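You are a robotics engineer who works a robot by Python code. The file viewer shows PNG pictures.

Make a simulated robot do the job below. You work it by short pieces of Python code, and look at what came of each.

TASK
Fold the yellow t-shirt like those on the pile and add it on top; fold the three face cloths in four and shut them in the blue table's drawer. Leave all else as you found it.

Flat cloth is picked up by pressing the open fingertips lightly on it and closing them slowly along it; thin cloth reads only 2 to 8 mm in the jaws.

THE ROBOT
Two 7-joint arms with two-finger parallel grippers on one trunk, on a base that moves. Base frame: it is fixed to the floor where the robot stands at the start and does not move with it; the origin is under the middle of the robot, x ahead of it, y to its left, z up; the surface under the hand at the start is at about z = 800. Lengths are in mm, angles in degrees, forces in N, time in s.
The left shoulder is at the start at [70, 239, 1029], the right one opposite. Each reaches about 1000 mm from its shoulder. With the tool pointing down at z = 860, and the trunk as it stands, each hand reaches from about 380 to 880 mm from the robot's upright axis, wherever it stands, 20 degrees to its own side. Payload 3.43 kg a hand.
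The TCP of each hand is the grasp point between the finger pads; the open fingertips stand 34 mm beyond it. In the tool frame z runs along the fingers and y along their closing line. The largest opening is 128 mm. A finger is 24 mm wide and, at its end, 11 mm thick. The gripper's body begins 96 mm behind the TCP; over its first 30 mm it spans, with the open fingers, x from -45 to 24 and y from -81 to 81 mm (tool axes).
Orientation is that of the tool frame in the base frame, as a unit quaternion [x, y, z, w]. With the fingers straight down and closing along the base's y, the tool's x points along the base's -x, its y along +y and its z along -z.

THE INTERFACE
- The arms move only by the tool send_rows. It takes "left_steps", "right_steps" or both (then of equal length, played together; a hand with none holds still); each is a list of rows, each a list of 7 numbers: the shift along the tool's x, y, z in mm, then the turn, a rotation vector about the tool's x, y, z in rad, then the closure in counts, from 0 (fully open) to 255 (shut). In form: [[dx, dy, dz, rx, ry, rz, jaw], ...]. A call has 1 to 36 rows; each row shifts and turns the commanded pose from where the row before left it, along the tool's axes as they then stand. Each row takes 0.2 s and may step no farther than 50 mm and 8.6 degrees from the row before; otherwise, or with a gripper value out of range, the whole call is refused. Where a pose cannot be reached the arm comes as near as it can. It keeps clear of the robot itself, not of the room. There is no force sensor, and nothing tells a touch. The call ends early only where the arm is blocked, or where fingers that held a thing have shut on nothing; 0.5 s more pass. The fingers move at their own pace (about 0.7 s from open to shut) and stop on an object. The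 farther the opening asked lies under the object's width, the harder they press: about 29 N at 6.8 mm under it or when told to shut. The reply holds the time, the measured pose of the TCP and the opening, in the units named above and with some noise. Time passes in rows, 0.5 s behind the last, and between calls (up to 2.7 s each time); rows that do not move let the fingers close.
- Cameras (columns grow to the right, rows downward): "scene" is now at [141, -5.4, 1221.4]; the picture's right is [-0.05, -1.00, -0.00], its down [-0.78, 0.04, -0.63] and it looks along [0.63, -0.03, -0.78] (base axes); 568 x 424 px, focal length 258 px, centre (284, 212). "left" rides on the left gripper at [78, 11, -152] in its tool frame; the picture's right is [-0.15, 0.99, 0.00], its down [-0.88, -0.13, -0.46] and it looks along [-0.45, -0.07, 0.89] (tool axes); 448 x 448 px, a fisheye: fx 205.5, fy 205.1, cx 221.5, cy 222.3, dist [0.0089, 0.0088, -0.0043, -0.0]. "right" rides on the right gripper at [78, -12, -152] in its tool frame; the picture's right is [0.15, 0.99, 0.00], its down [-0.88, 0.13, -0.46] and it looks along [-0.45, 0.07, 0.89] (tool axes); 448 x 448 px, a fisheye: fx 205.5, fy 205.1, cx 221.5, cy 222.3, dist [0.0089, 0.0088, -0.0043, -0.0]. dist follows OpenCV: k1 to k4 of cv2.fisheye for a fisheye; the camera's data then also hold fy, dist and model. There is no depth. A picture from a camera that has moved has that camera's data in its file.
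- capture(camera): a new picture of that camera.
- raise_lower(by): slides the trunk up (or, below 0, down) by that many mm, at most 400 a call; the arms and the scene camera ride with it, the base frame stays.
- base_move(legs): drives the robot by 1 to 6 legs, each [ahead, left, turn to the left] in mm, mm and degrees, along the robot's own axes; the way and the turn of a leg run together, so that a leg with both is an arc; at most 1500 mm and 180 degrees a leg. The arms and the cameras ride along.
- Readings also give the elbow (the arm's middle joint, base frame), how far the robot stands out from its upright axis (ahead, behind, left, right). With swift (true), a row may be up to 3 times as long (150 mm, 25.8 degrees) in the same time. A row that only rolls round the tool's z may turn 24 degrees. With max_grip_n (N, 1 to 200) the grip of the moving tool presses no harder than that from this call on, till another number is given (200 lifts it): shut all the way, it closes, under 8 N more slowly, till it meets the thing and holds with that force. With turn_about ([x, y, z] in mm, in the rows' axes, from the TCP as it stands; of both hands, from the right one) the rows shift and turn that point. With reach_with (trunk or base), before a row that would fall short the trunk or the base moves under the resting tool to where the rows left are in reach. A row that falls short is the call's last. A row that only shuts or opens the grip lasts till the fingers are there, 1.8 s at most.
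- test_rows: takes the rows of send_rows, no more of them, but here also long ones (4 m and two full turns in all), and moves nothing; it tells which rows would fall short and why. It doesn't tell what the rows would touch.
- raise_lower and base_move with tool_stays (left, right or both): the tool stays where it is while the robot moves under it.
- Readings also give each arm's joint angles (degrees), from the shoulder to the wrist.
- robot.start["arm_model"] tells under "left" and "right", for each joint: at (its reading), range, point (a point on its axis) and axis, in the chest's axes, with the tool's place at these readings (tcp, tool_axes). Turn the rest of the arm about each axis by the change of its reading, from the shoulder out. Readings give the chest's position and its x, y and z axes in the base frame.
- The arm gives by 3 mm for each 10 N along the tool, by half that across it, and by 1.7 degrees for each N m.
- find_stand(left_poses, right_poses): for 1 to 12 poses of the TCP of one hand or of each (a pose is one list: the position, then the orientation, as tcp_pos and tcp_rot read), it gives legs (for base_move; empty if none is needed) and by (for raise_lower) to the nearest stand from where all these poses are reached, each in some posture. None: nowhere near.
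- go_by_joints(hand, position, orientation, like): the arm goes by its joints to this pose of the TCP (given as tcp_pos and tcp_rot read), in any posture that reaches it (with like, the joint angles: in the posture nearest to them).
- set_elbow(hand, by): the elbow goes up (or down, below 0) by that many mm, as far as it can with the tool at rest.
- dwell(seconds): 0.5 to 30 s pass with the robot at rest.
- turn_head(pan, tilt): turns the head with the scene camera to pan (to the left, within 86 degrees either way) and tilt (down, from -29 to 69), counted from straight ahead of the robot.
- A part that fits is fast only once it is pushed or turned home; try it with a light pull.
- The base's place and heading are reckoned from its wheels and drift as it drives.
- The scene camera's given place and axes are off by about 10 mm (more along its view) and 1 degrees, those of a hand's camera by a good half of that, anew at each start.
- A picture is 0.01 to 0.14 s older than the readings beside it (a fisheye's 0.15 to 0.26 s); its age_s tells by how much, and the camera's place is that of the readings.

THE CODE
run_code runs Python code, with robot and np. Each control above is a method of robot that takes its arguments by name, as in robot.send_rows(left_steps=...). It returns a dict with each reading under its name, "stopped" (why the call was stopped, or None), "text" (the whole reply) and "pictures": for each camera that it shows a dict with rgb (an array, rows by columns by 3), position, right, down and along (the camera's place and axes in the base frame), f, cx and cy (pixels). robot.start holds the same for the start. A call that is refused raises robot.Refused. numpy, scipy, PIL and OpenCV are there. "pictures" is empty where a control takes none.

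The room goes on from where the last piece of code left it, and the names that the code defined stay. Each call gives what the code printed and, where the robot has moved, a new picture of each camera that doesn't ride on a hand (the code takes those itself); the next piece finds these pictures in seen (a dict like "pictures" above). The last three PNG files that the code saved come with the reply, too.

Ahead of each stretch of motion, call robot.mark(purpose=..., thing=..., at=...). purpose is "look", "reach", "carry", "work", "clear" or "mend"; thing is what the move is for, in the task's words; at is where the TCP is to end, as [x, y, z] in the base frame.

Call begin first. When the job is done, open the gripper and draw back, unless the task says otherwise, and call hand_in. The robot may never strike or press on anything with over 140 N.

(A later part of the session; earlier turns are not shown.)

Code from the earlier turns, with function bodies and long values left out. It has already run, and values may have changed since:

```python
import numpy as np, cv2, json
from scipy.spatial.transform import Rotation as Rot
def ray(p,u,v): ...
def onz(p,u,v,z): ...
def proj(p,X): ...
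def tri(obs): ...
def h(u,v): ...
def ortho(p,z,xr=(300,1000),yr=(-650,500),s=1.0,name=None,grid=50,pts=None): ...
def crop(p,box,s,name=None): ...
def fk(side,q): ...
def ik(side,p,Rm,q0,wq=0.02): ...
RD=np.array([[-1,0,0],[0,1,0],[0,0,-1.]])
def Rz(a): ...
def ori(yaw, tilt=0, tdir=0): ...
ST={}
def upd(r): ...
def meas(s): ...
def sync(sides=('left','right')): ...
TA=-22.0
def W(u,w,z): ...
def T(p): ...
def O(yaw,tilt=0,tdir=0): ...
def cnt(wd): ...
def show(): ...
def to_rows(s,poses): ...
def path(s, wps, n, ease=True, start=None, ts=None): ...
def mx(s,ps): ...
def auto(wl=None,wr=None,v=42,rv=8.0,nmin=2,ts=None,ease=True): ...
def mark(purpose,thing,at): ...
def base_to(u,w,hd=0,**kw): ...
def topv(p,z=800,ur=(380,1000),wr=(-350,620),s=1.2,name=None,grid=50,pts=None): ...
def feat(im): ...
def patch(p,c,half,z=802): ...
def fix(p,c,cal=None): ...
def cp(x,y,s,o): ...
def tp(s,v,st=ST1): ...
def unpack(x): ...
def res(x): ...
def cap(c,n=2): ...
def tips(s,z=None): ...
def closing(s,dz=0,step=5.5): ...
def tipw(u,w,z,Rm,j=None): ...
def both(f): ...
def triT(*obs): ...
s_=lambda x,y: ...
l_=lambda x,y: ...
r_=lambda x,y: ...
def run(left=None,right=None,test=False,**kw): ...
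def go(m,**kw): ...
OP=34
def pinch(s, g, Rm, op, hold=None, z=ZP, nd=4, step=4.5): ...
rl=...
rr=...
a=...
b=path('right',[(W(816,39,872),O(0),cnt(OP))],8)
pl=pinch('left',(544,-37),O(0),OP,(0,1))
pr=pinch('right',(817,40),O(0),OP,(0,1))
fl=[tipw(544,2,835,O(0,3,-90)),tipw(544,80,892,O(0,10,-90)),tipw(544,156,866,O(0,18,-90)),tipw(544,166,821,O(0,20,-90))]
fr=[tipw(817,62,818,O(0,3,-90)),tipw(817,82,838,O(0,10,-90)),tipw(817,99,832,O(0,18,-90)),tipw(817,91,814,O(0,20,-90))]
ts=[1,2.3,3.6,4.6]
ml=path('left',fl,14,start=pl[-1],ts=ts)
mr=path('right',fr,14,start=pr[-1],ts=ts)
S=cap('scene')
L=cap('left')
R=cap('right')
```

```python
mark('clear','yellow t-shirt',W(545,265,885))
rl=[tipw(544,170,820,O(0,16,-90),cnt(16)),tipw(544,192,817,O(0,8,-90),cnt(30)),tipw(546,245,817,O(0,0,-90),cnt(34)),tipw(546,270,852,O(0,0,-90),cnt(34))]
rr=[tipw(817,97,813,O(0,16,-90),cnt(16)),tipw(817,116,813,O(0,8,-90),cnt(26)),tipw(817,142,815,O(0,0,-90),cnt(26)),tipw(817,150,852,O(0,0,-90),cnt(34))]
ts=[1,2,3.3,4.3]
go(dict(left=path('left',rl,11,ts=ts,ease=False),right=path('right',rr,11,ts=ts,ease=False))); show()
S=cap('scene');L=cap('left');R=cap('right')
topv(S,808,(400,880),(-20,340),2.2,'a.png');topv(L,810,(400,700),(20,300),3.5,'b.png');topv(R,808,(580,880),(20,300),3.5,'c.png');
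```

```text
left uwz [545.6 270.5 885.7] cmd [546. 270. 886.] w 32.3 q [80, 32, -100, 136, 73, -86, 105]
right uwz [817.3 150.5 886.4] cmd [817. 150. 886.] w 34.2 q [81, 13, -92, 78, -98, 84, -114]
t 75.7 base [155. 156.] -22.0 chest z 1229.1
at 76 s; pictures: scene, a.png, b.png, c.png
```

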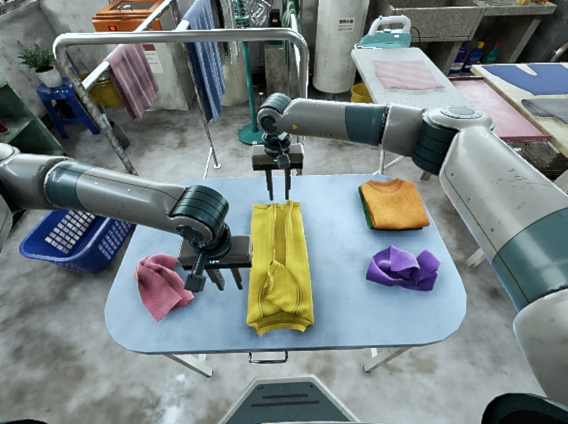

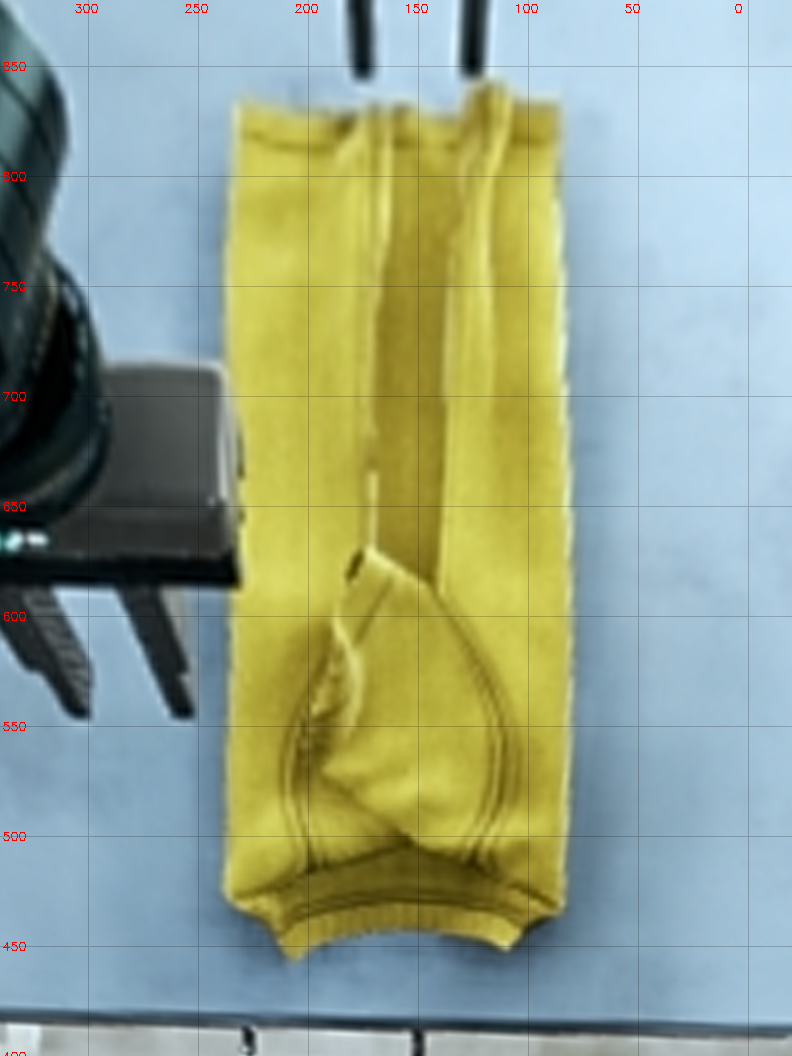

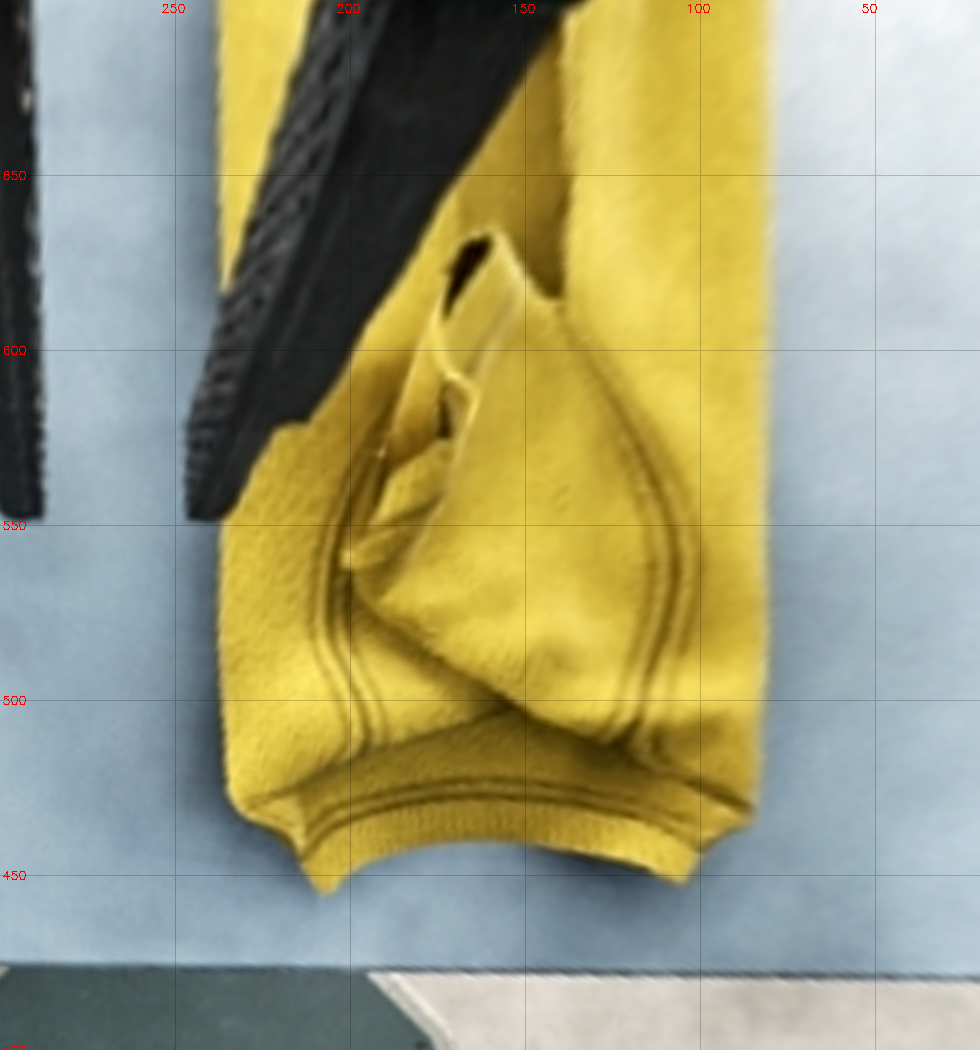

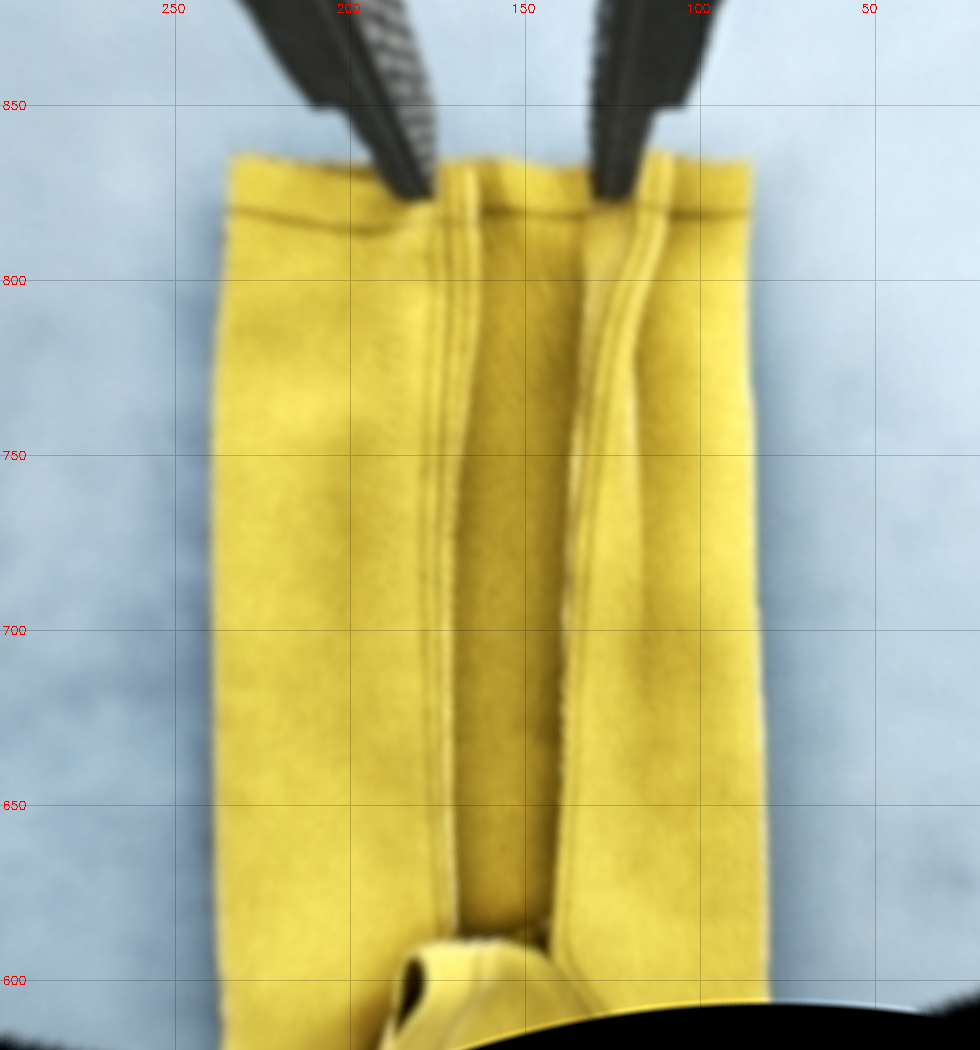

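```python
def O2(yaw,fw=0,lean=0):
    # fw: fingers point away from the robot by fw; lean: fingers point to the left by lean
    return Rz(TA)@Rot.from_euler('y',-fw,degrees=True).as_matrix()@Rot.from_euler('x',lean,degrees=True).as_matrix()@Rz(yaw)@RD
print(T(O2(-90,20,10)[:,2]))
for ln in (0,8,12,16,20,25):
    m=auto([tipw(700,260,870,O2(-60,0,-ln)),tipw(812,212,830,O2(-90,0,-ln))],[tipw(812,60,870,O2(-60,0,ln)),tipw(812,107,830,O2(-90,0,ln))])
    r=robot.test_rows(**{s+'_steps':to_rows(s,v) for s,v in m.items()}); print(ln,len(m['left']),r['text'][:420])
```

```text
[ 0.33682409  0.17364818 -0.92541658]
0 14 left hand would fall short: row 13, 14 (row 13: the arm would meet the other arm; short by 20.0 mm and 4.0 degrees; the last pose is in reach with the trunk moved by -200.0 mm; with reach_with the robot looks for a place from which the rows are in reach)
8 14 every row is in reach
12 14 every row is in reach
16 14 every row is in reach
20 15 every row is in reach
25 15 every row is in reach
at 76 s; pictures: scene
```

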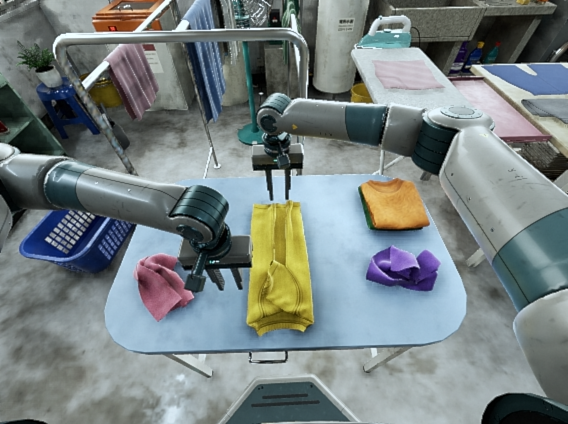

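```python
mark('reach','yellow t-shirt',W(808,213,838))
upd(robot.raise_lower(by=70)); sync()
LN=12; RL,RR_=O2(-90,0,-LN),O2(-90,0,LN)
def pinch2(s,g,Rm,op,hold=None,z=800.5,nd=4,step=4.5,start=None):
    # g, z: middle between the fingertips
    a=path(s,[tipw(g[0],g[1],z,Rm,cnt(op))],nd,start=start); n=int(round((op-4)/step)); p=a[-1][0]
    hv=W(*hold,0) if hold is not None else np.zeros(3)
    for i in range(n):
        wd=op-(op-4)*(i+1)/n
        a.append((p+hv*(op-wd)/2,Rm,cnt(wd) if i<n-1 else 255))
    a.append(a[-1]); return a
m=auto([tipw(700,260,895,O2(-55,0,-LN),cnt(40)),tipw(807,213,840,RL)],[tipw(812,95,890,O2(-55,0,LN),cnt(40)),tipw(807,108,840,RR_)],ts=[1,1.7])
go(m); show()
L=cap('left');R=cap('right')
topv(L,808,(700,900),(40,300),3.5,'a.png',pts=tips('left')+tips('right'));topv(R,808,(700,900),(40,300),3.5,'b.png',pts=tips('left')+tips('right'));
```

```text
left uwz [807.5 219.6 874.2] cmd [807.  220.1 873.3] w 38.2 q [78, 23, -101, 83, 86, -63, -30]
right uwz [806.9 100.4 874.1] cmd [807.  100.9 873.3] w 40.3 q [68, 24, -84, 84, -104, 74, -31]
t 80.8 base [155. 156.] -22.0 chest z 1299.3
at 81 s; pictures: scene, a.png, b.png
```

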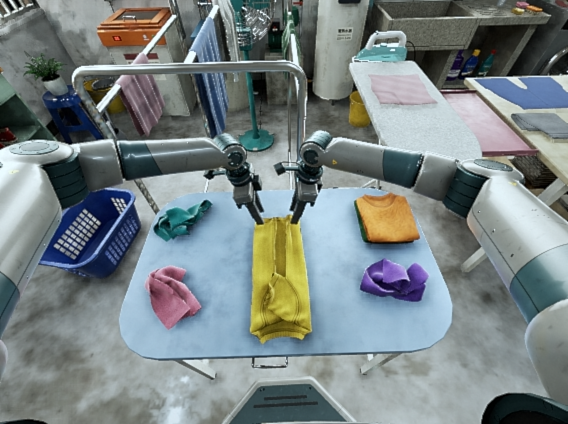

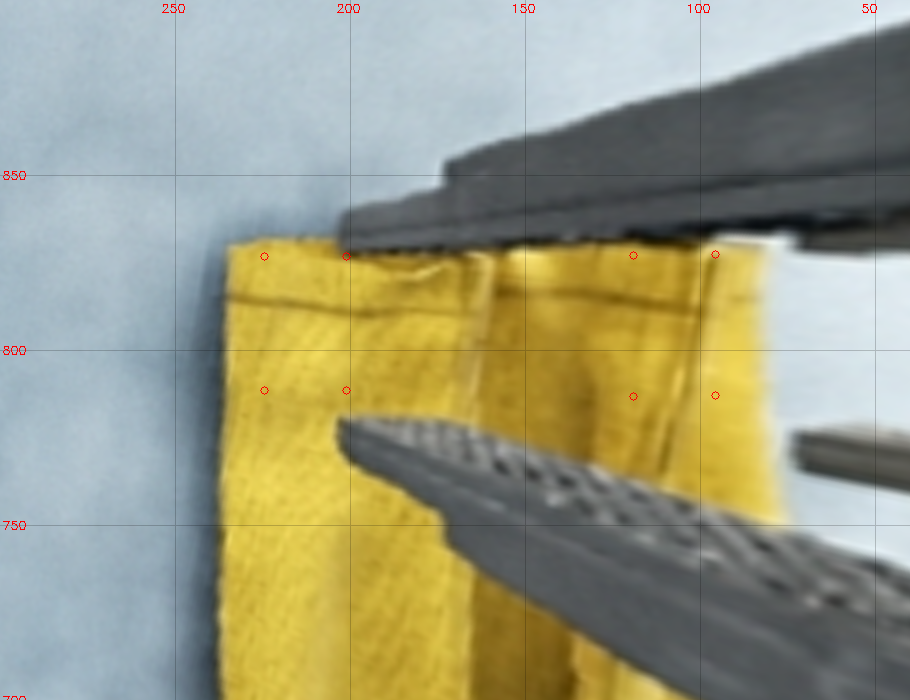

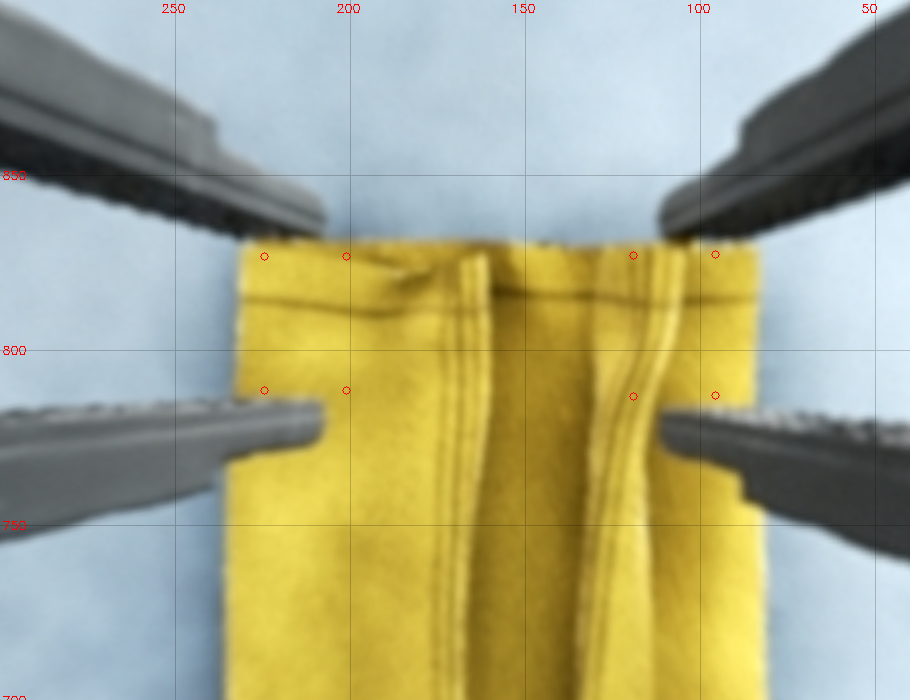

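```python
pl=pinch2('left',(803,213),RL,40,(-1,0),z=804); pr=pinch2('right',(803,104),RR_,40,(-1,0),z=804.5)
way=[(762,838,0),(690,905,4),(610,925,10),(535,890,16),(505,850,20),(505,829,20)]
ml=path('left',[tipw(u,213,z,O2(-90,t,-LN)) for u,z,t in way],19,start=pl[-1]);mr=path('right',[tipw(u,104,z,O2(-90,t,LN)) for u,z,t in way],19,start=pr[-1])
assert run(pl+ml,pr+mr,test=True)
mark('reach','yellow t-shirt',pl[-1][0])
run(pl,pr); show()
L=cap('left');R=cap('right');S=cap('scene')
crop(L,(100,100,360,320),4,'a.png');crop(R,(100,30,360,320),3.5,'b.png');crop(S,(230,190,330,290),8,'c.png');
```

```text
left hand would fall short: row 28, 29 (row 28: joint 4 at its end (1 is at the shoulder); short by 12.0 mm and 1.0 degrees; another posture of the arm reaches the last pose; with reach_with the robot looks for a place from which the rows are in reach)
right hand would fall short: row 28, 29 (row 28: joint 4 at its end (1 is at the shoulder); short by 16.0 mm and 1.0 degrees; another posture of the arm reaches the last pose; with reach_with the robot looks for a place from which the rows are in reach)
Traceback (most recent call last):
  File "code31", line 5, in <module>
    assert run(pl+ml,pr+mr,test=True)
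           ~~~^^^^^^^^^^^^^^^^^^^^^^^
AssertionError
at 81 s; pictures: scene
```

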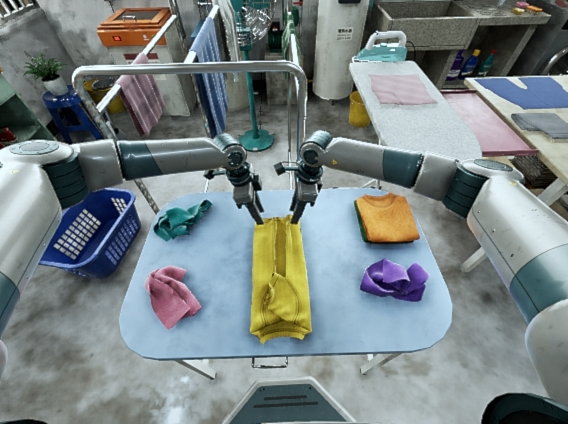

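```python
way=[(762,838,0),(690,905,2),(610,922,3),(538,885,5),(507,850,8),(505,829,12)]
ml=path('left',[tipw(u,213,z,O2(-90,t,-LN)) for u,z,t in way],19,start=pl[-1]);mr=path('right',[tipw(u,104,z,O2(-90,t,LN)) for u,z,t in way],19,start=pr[-1])
assert run(pl+ml,pr+mr,test=True)
mark('reach','yellow t-shirt',pl[-1][0])
run(pl,pr); show()
L=cap('left');R=cap('right');S=cap('scene')
crop(L,(100,100,360,320),4,'a.png');crop(R,(100,30,360,320),3.5,'b.png');crop(S,(230,190,330,290),8,'c.png');
```

```text
left uwz [786.8 219.6 839.5] cmd [785.  220.1 837.3] w 8.3 q [75, 24, -102, 84, 83, -61, -28]
right uwz [786.1  96.6 840. ] cmd [785.   96.9 837.8] w 3.5 q [65, 25, -85, 85, -107, 72, -30]
t 83.6 base [155. 156.] -22.0 chest z 1299.3
at 84 s; pictures: scene, a.png, b.png, c.png
```

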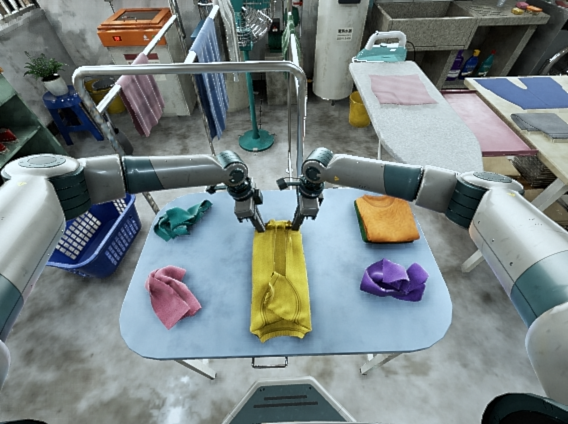

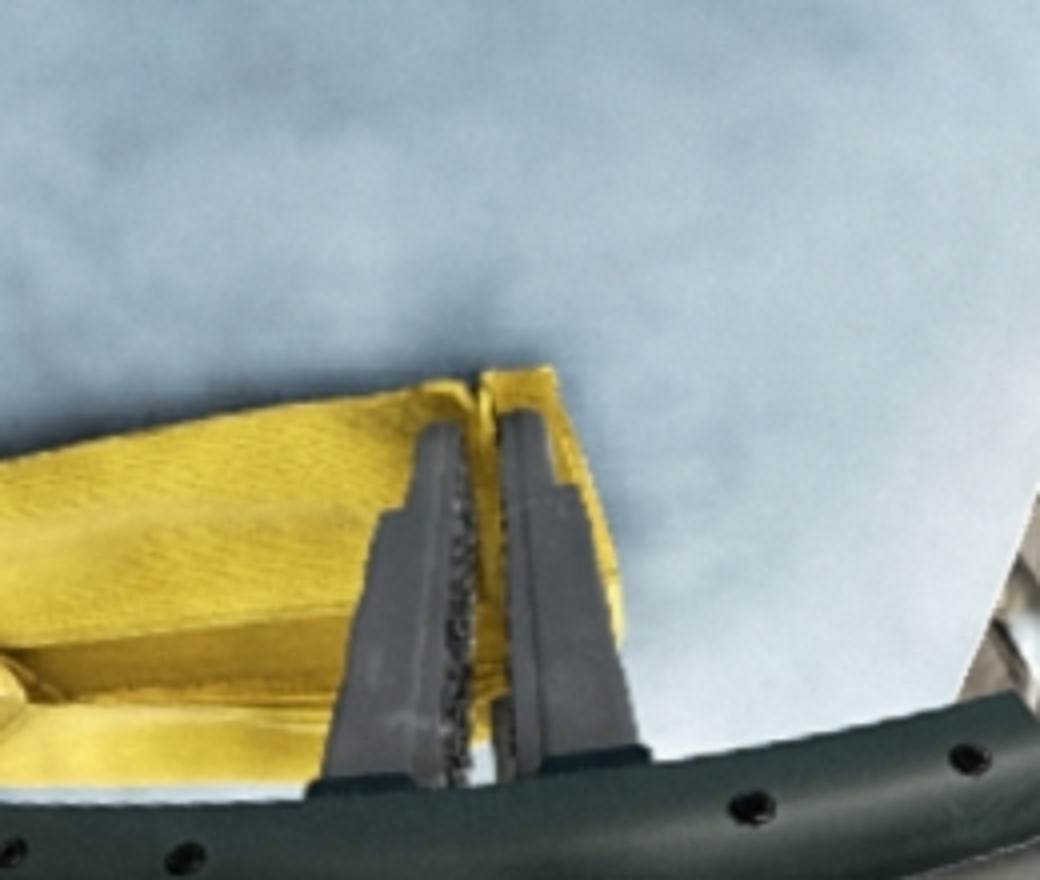

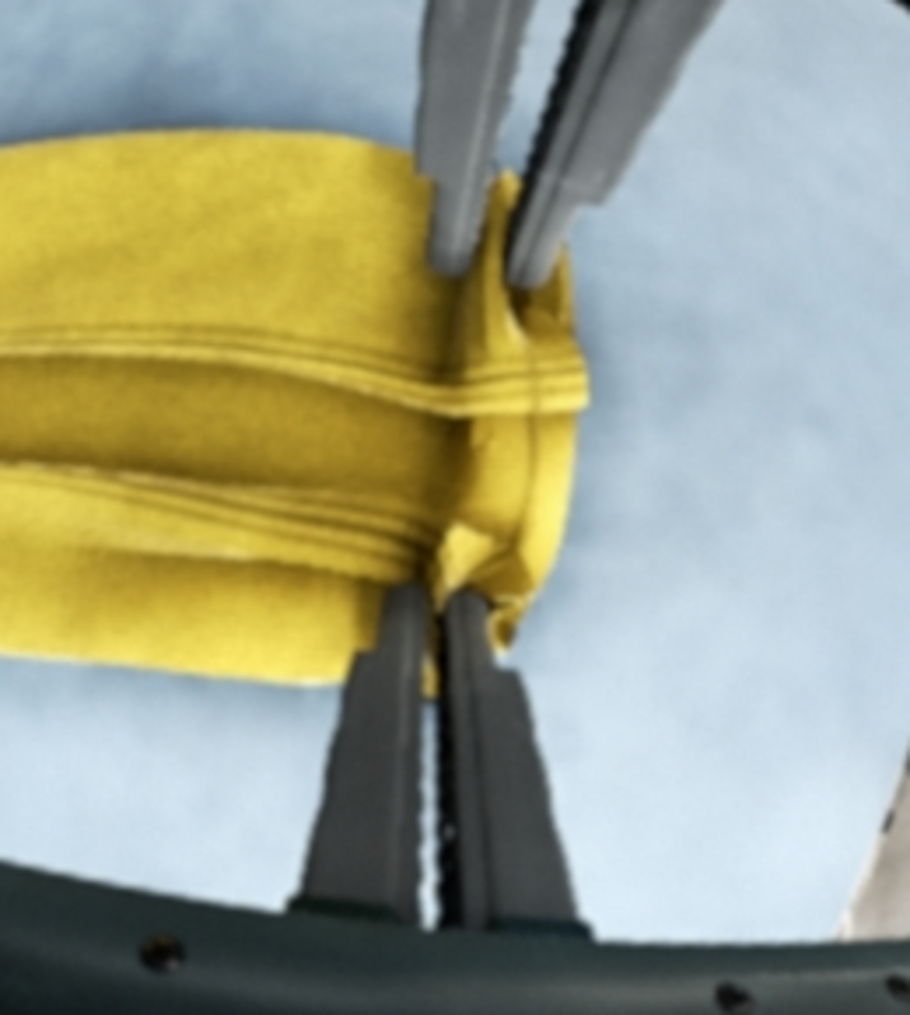

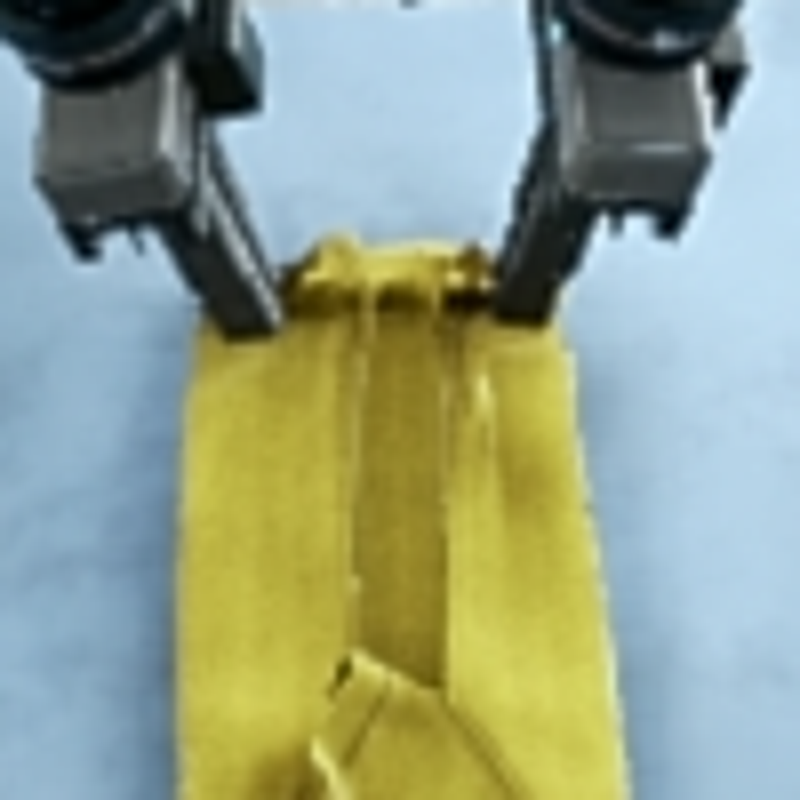

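```python
mark('work','yellow t-shirt',ml[-1][0])
run(ml,mr); show()
L=cap('left');R=cap('right');S=cap('scene')
topv(S,815,(400,720),(0,320),3,'a.png');crop(R,(100,30,400,320),3.3,'b.png');crop(L,(100,60,400,320),3.3,'c.png');
```

```text
left uwz [498.5 219.5 862.1] cmd [498.1 220.1 861.5] w 5.3 q [67, 28, -113, 141, 34, -81, 29]
right uwz [497.9  96.9 861.3] cmd [498.1  96.9 861.5] w 3.4 q [54, 32, -99, 141, -146, 90, 17]
t 88.0 base [155. 156.] -22.0 chest z 1299.0
at 88 s; pictures: scene, a.png, b.png, c.png
```

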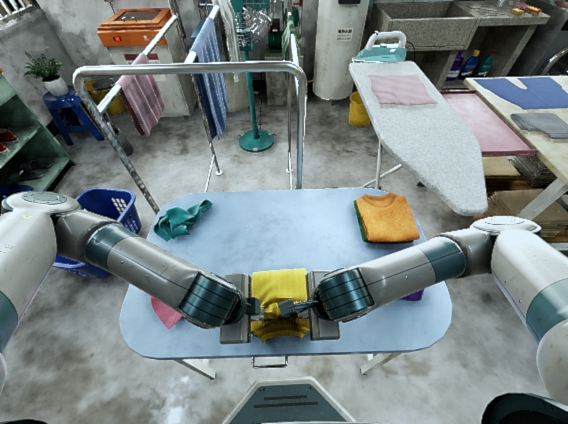

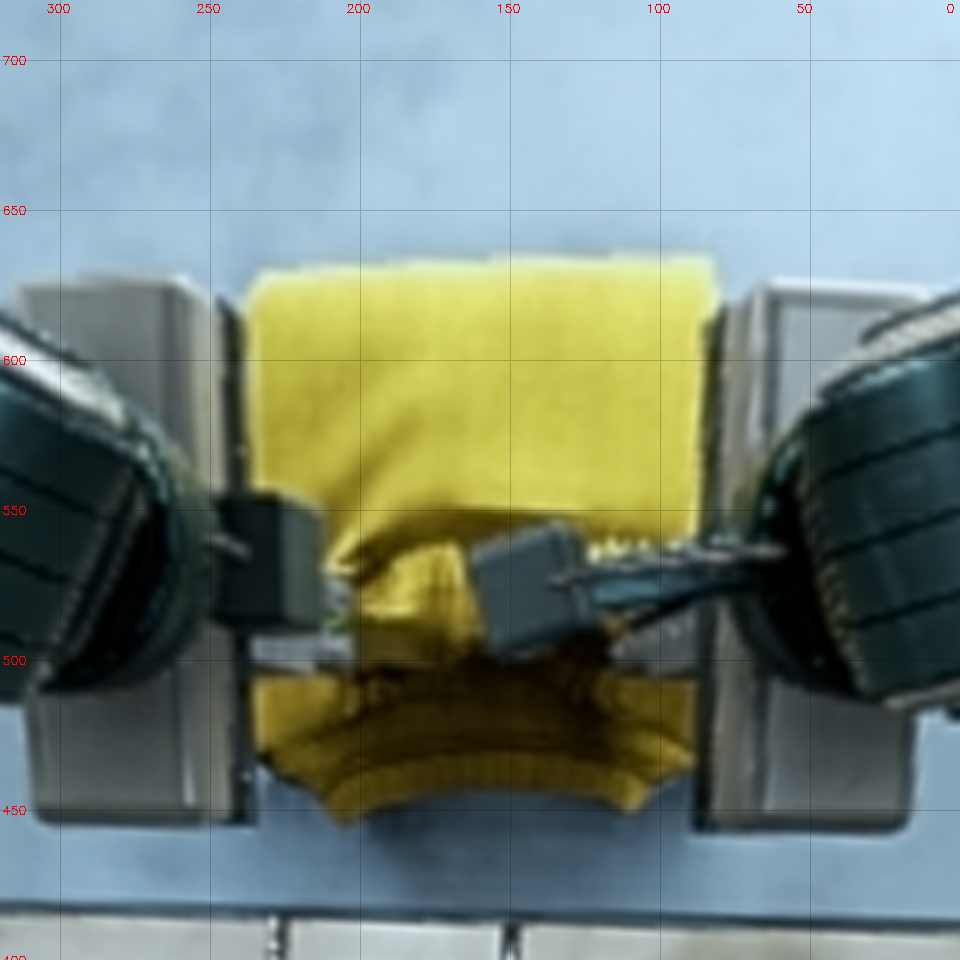

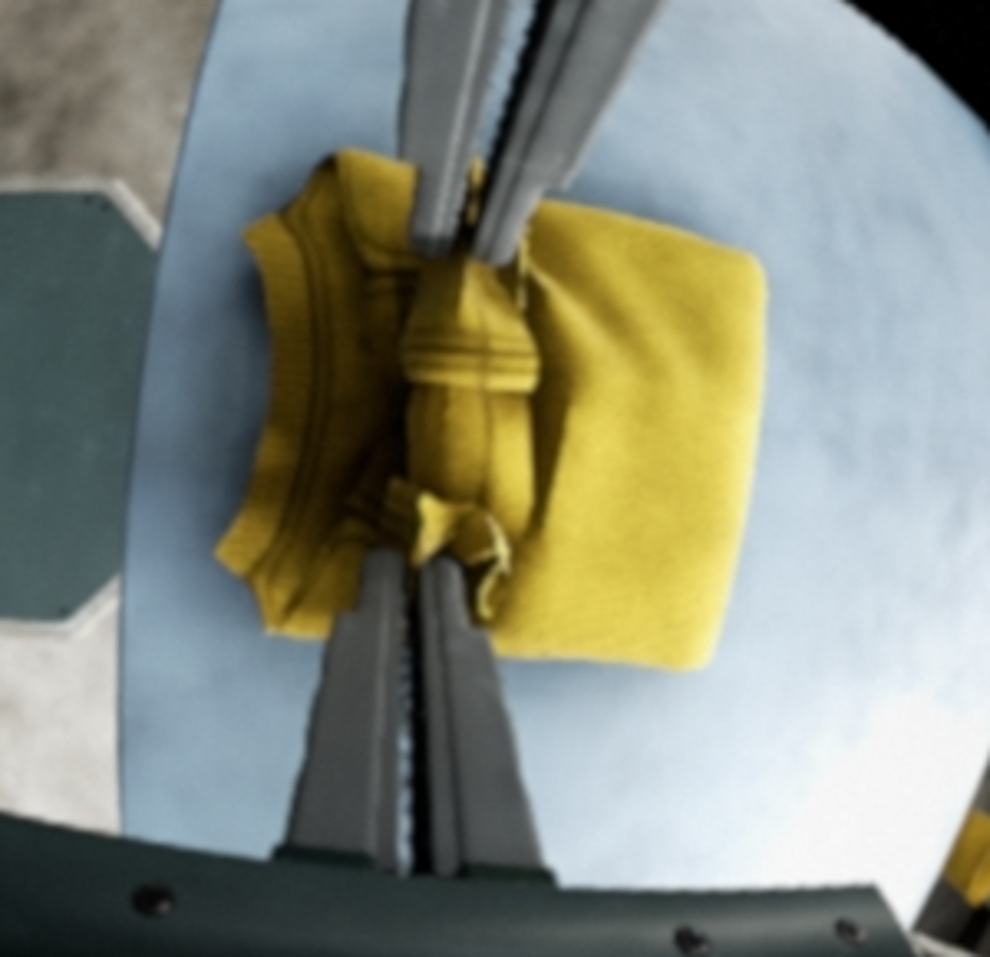

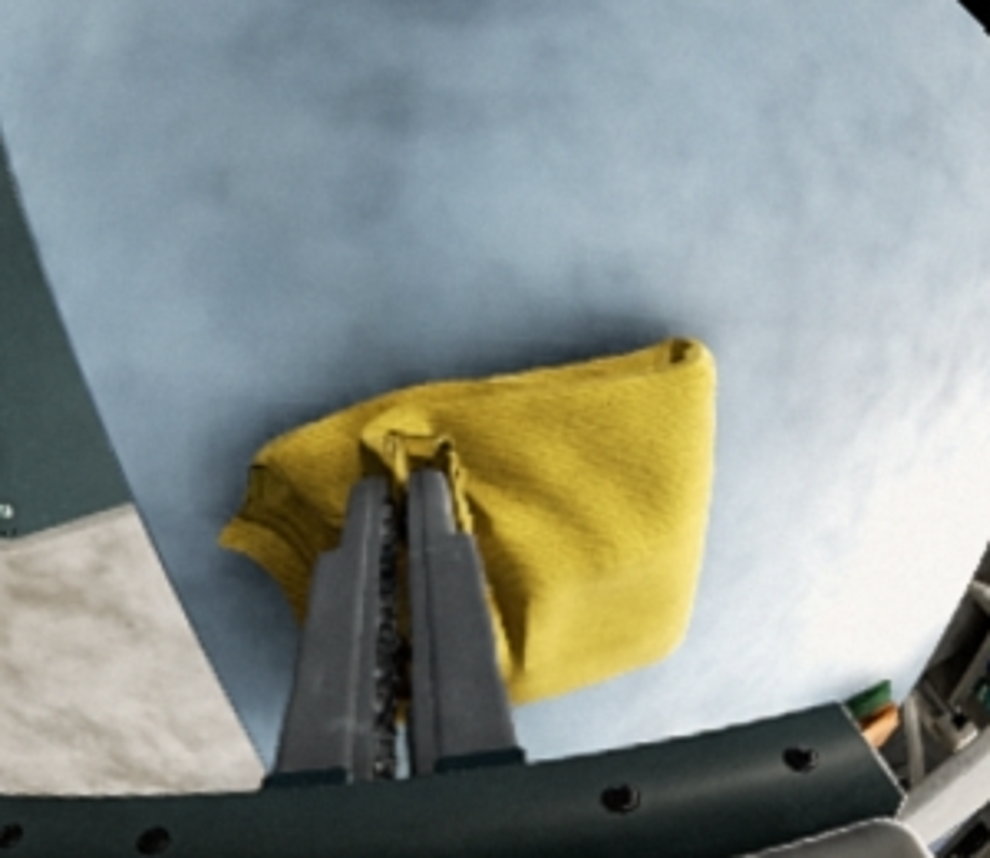

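```python
mark('clear','yellow t-shirt',W(600,220,900))
way=[(516,829,10,None),(520,829,7,cnt(26)),(516,824,3,cnt(34)),(470,823,0,None),(440,823,-4,None),(436,850,-6,None),(520,885,0,None),(612,875,0,None)]
ts=np.cumsum([2,2,2,3,2,2,3,3.])
a=path('left',[tipw(u,213,z,O2(-90,t,-LN),j) for u,z,t,j in way],19,ts=ts,ease=False);b=path('right',[tipw(u,104,z,O2(-90,t,LN),j) for u,z,t,j in way],19,ts=ts,ease=False)
go(dict(left=a,right=b)); show()
L=cap('left');R=cap('right');S=cap('scene')
topv(S,815,(400,720),(0,320),3,'a.png');topv(R,815,(400,720),(0,320),3,'b.png');topv(L,815,(400,720),(0,320),3,'c.png');
```

```text
left uwz [612.8 219.9 909.2] cmd [612.  220.1 908.3] w 33.8 q [80, 32, -105, 123, 70, -66, 4]
right uwz [612.1  97.7 907.6] cmd [612.   96.9 908.3] w 34.2 q [65, 33, -88, 123, -114, 80, -1]
t 93.3 base [155. 156.] -22.0 chest z 1299.1
at 93 s; pictures: scene, a.png, b.png, c.png
```

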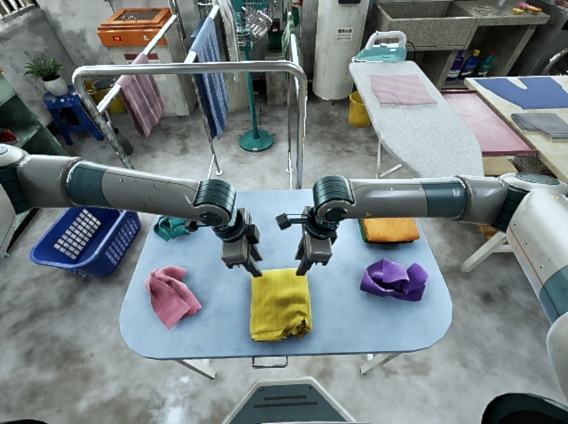

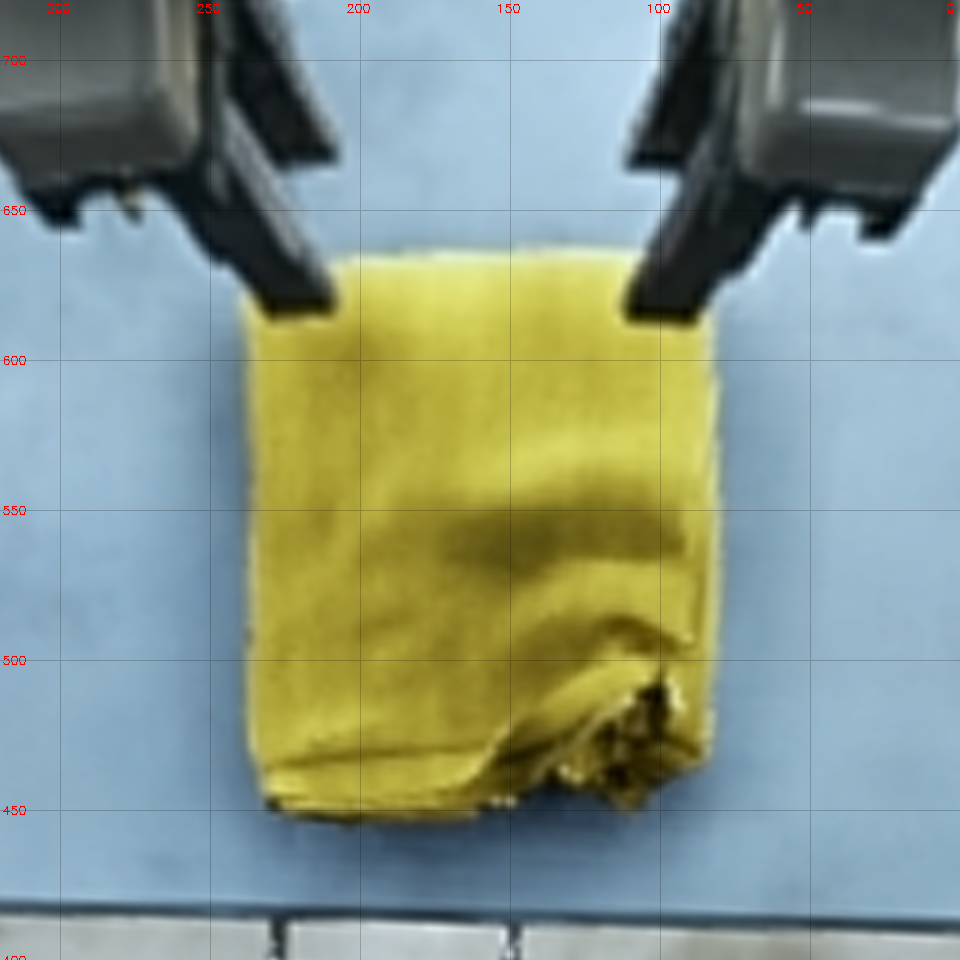

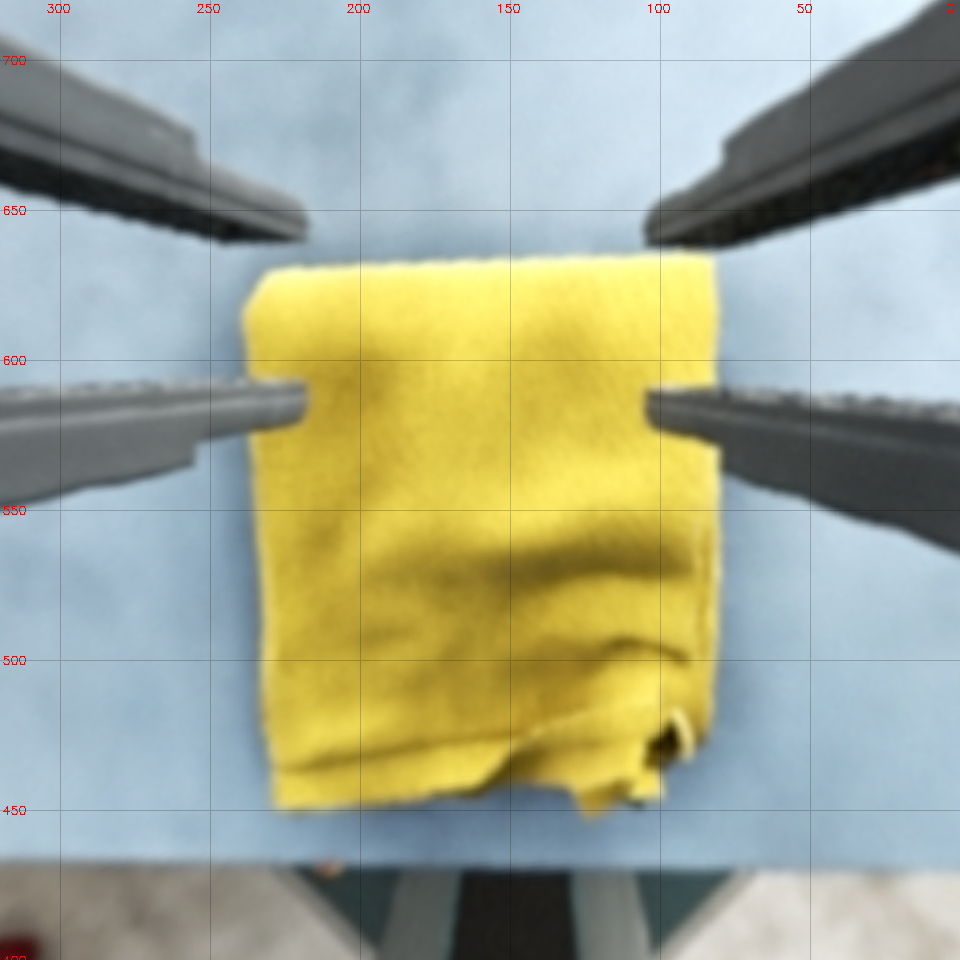

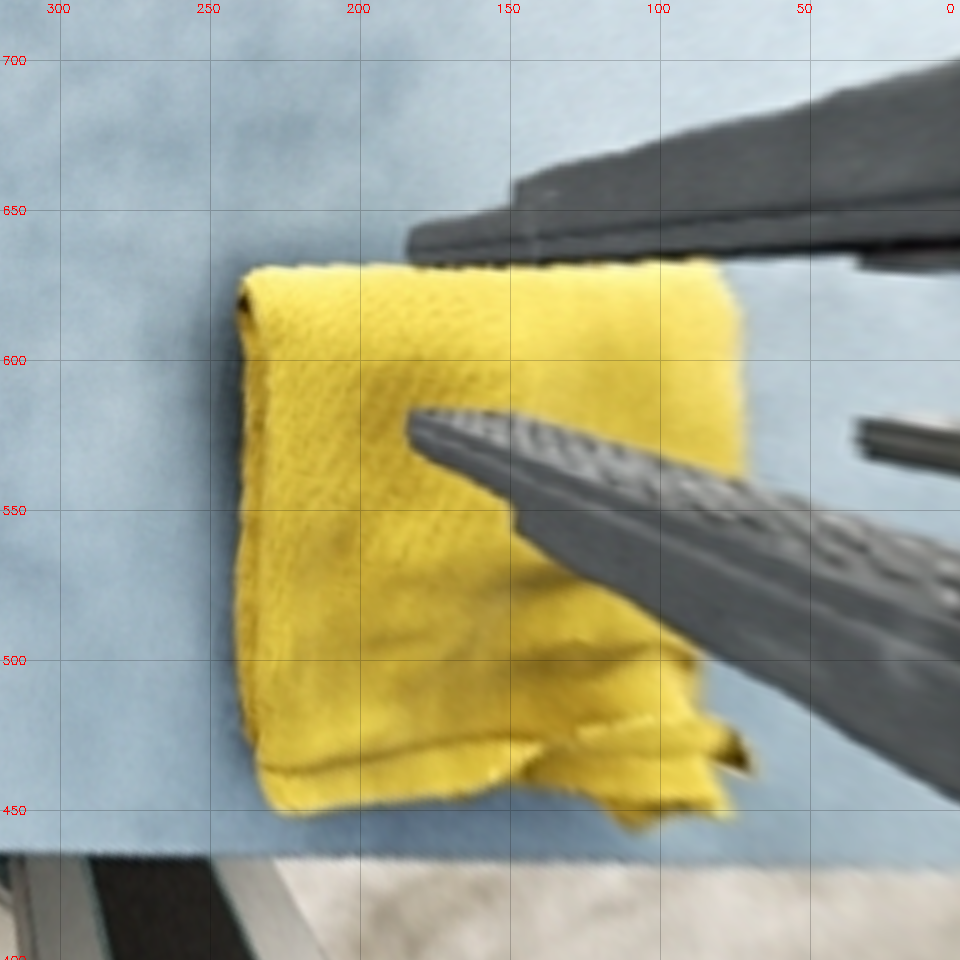

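```python
LN=11; RL,RR_=O2(-90,-6,-LN),O2(-90,-6,LN)
def pinch3(s,g,Rm,op,hold,z0,z1,fin=8,nd=5,step=4.5):
    a=path(s,[tipw(g[0],g[1],z0+22,Rm,cnt(op)),tipw(g[0],g[1],z0,Rm,cnt(op))],nd); n=int(round((op-fin)/step)); p=a[-1][0]
    hv=W(*hold,0) if hold is not None else np.zeros(3)
    for i in range(n):
        f=(i+1)/n; wd=op-(op-fin)*f
        a.append((p+hv*(op-wd)/2+[0,0,(z1-z0)*f],Rm,cnt(wd)))
    a+=[(a[-1][0],Rm,255)]; return a
pl=pinch3('left',(613,213),RL,40,(1,0),808,808.5,nd=7); pr=pinch3('right',(617,104),RR_,40,(1,0),808,808.5,nd=7)
mark('reach','yellow t-shirt',pl[-1][0])
go(dict(left=pl,right=pr)); show()
L=cap('left');R=cap('right');S=cap('scene')
crop(L,(60,100,320,320),4,'a.png');crop(R,(60,30,320,320),3.5,'b.png');topv(S,815,(400,720),(0,320),3,'c.png');
```

```text
left uwz [632.2 218.5 844.3] cmd [632.5 219.5 841.7] w 8.3 q [75, 29, -107, 110, 76, -62, -6]
right uwz [635.7  98.6 843.5] cmd [636.5  97.5 841.7] w 8.6 q [62, 31, -89, 110, -110, 76, -11]
t 97.0 base [155. 156.] -22.0 chest z 1298.0
at 97 s; pictures: scene, a.png, b.png, c.png
```

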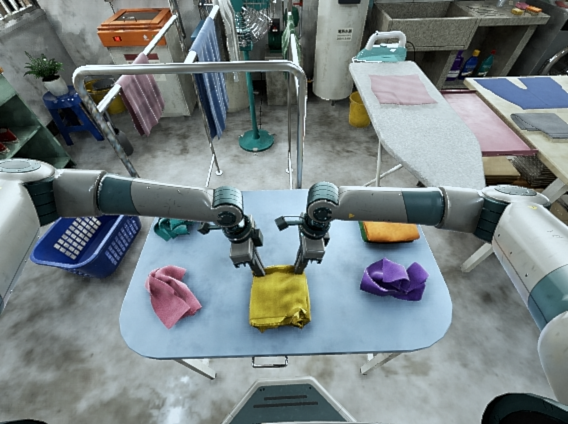

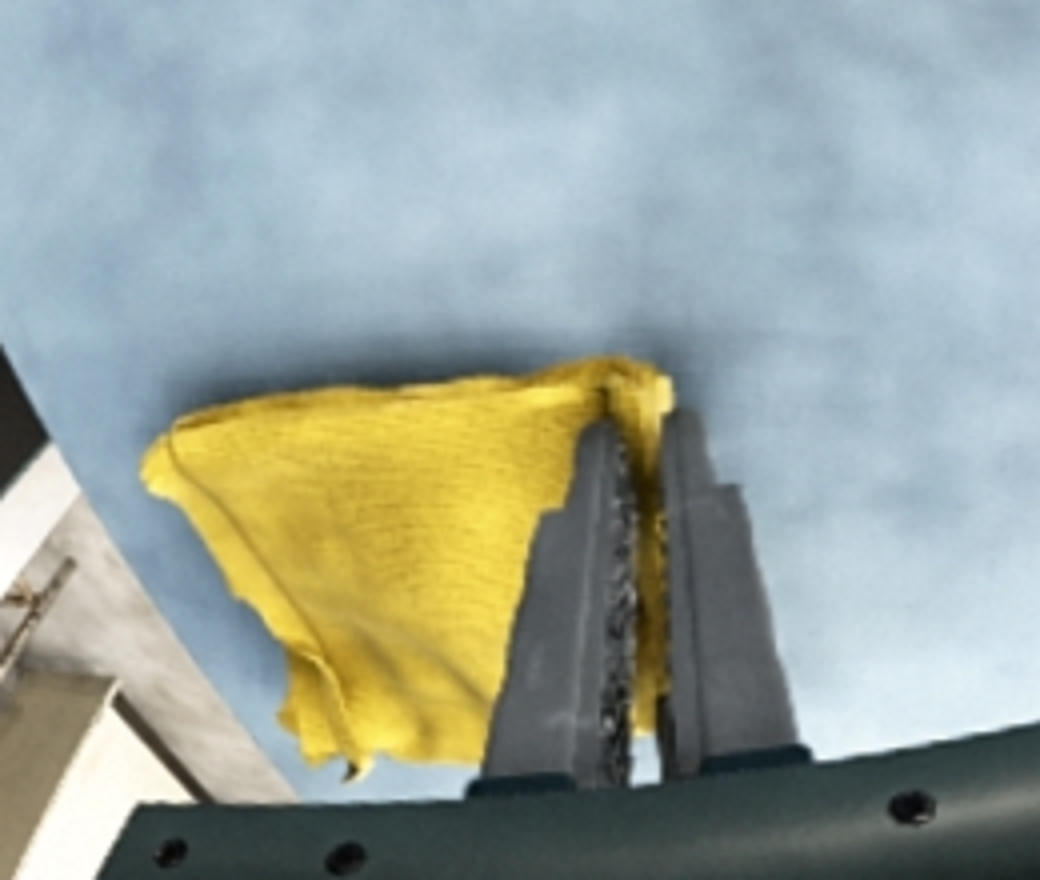

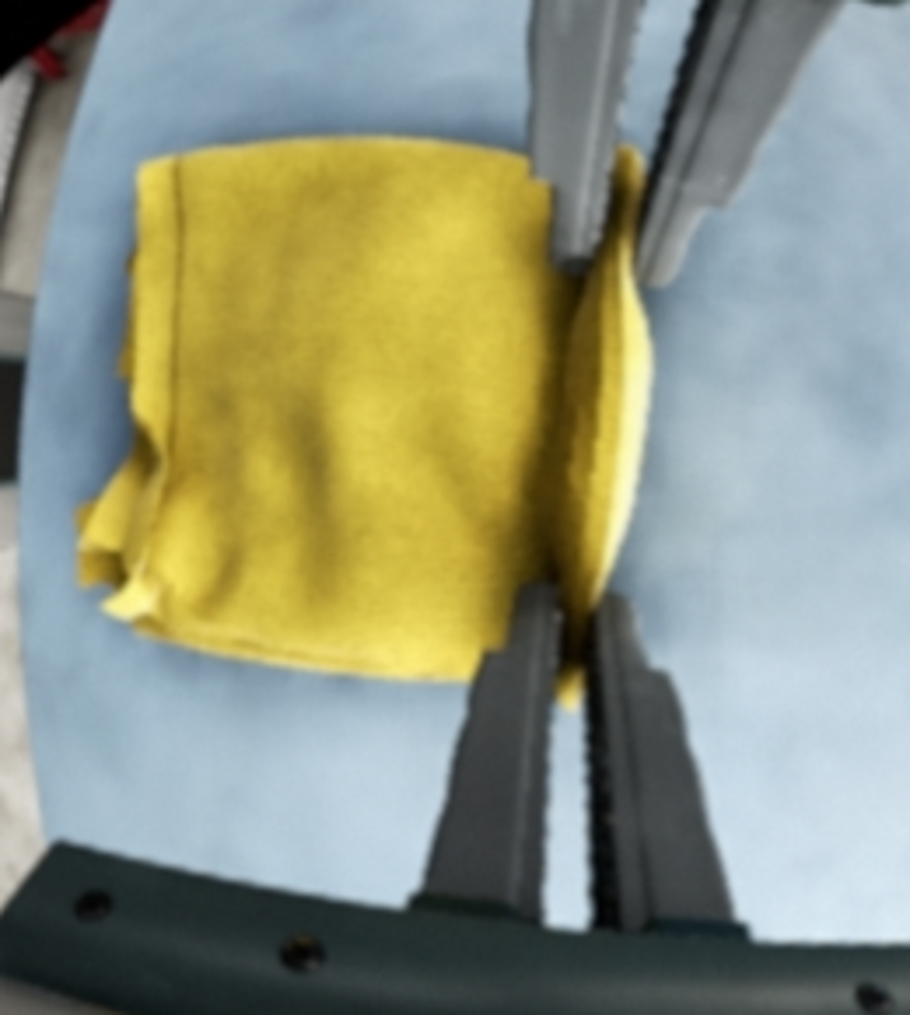

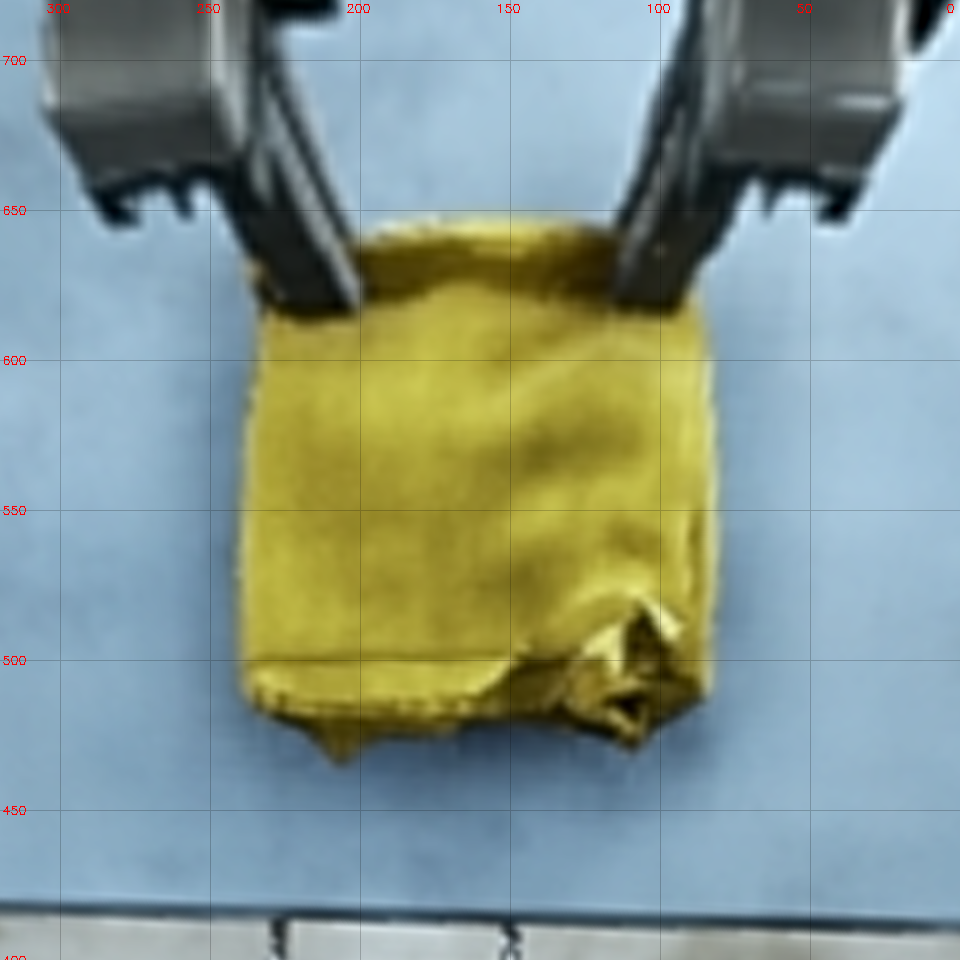

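```python
def two(way,hw=54.5,ln=11,j=None):
    return ([tipw(u,w+hw,z,O2(-90,t,-ln),j) for u,w,z,t in way],[tipw(u,w-hw,z,O2(-90,t,ln),j) for u,w,z,t in way])
for sh in (0,80,130,180):
    way=[(625,158.5,900,-2),(660,150,1010,5),(790,20+sh/2,1060,15),(918,-199+sh,1025,22),(850,-199+sh,970,22),(770,-199+sh,900,25),(725,-199+sh,850,35)]
    a,b=two(way); m=auto(a,b,v=48)
    print(sh,len(m['left']),run(**m,test=True))
```

```text
left hand would fall short: row 18, 19 (row 18: joint 2 at its end (1 is at the shoulder); short by 12.0 mm and 0.0 degrees; the last pose is in reach with the trunk moved by -250.0 mm; with reach_with the robot looks for a place from which the rows are in reach)
0 28 False
80 26 True
130 25 True
180 25 True
at 97 s; pictures: scene
```

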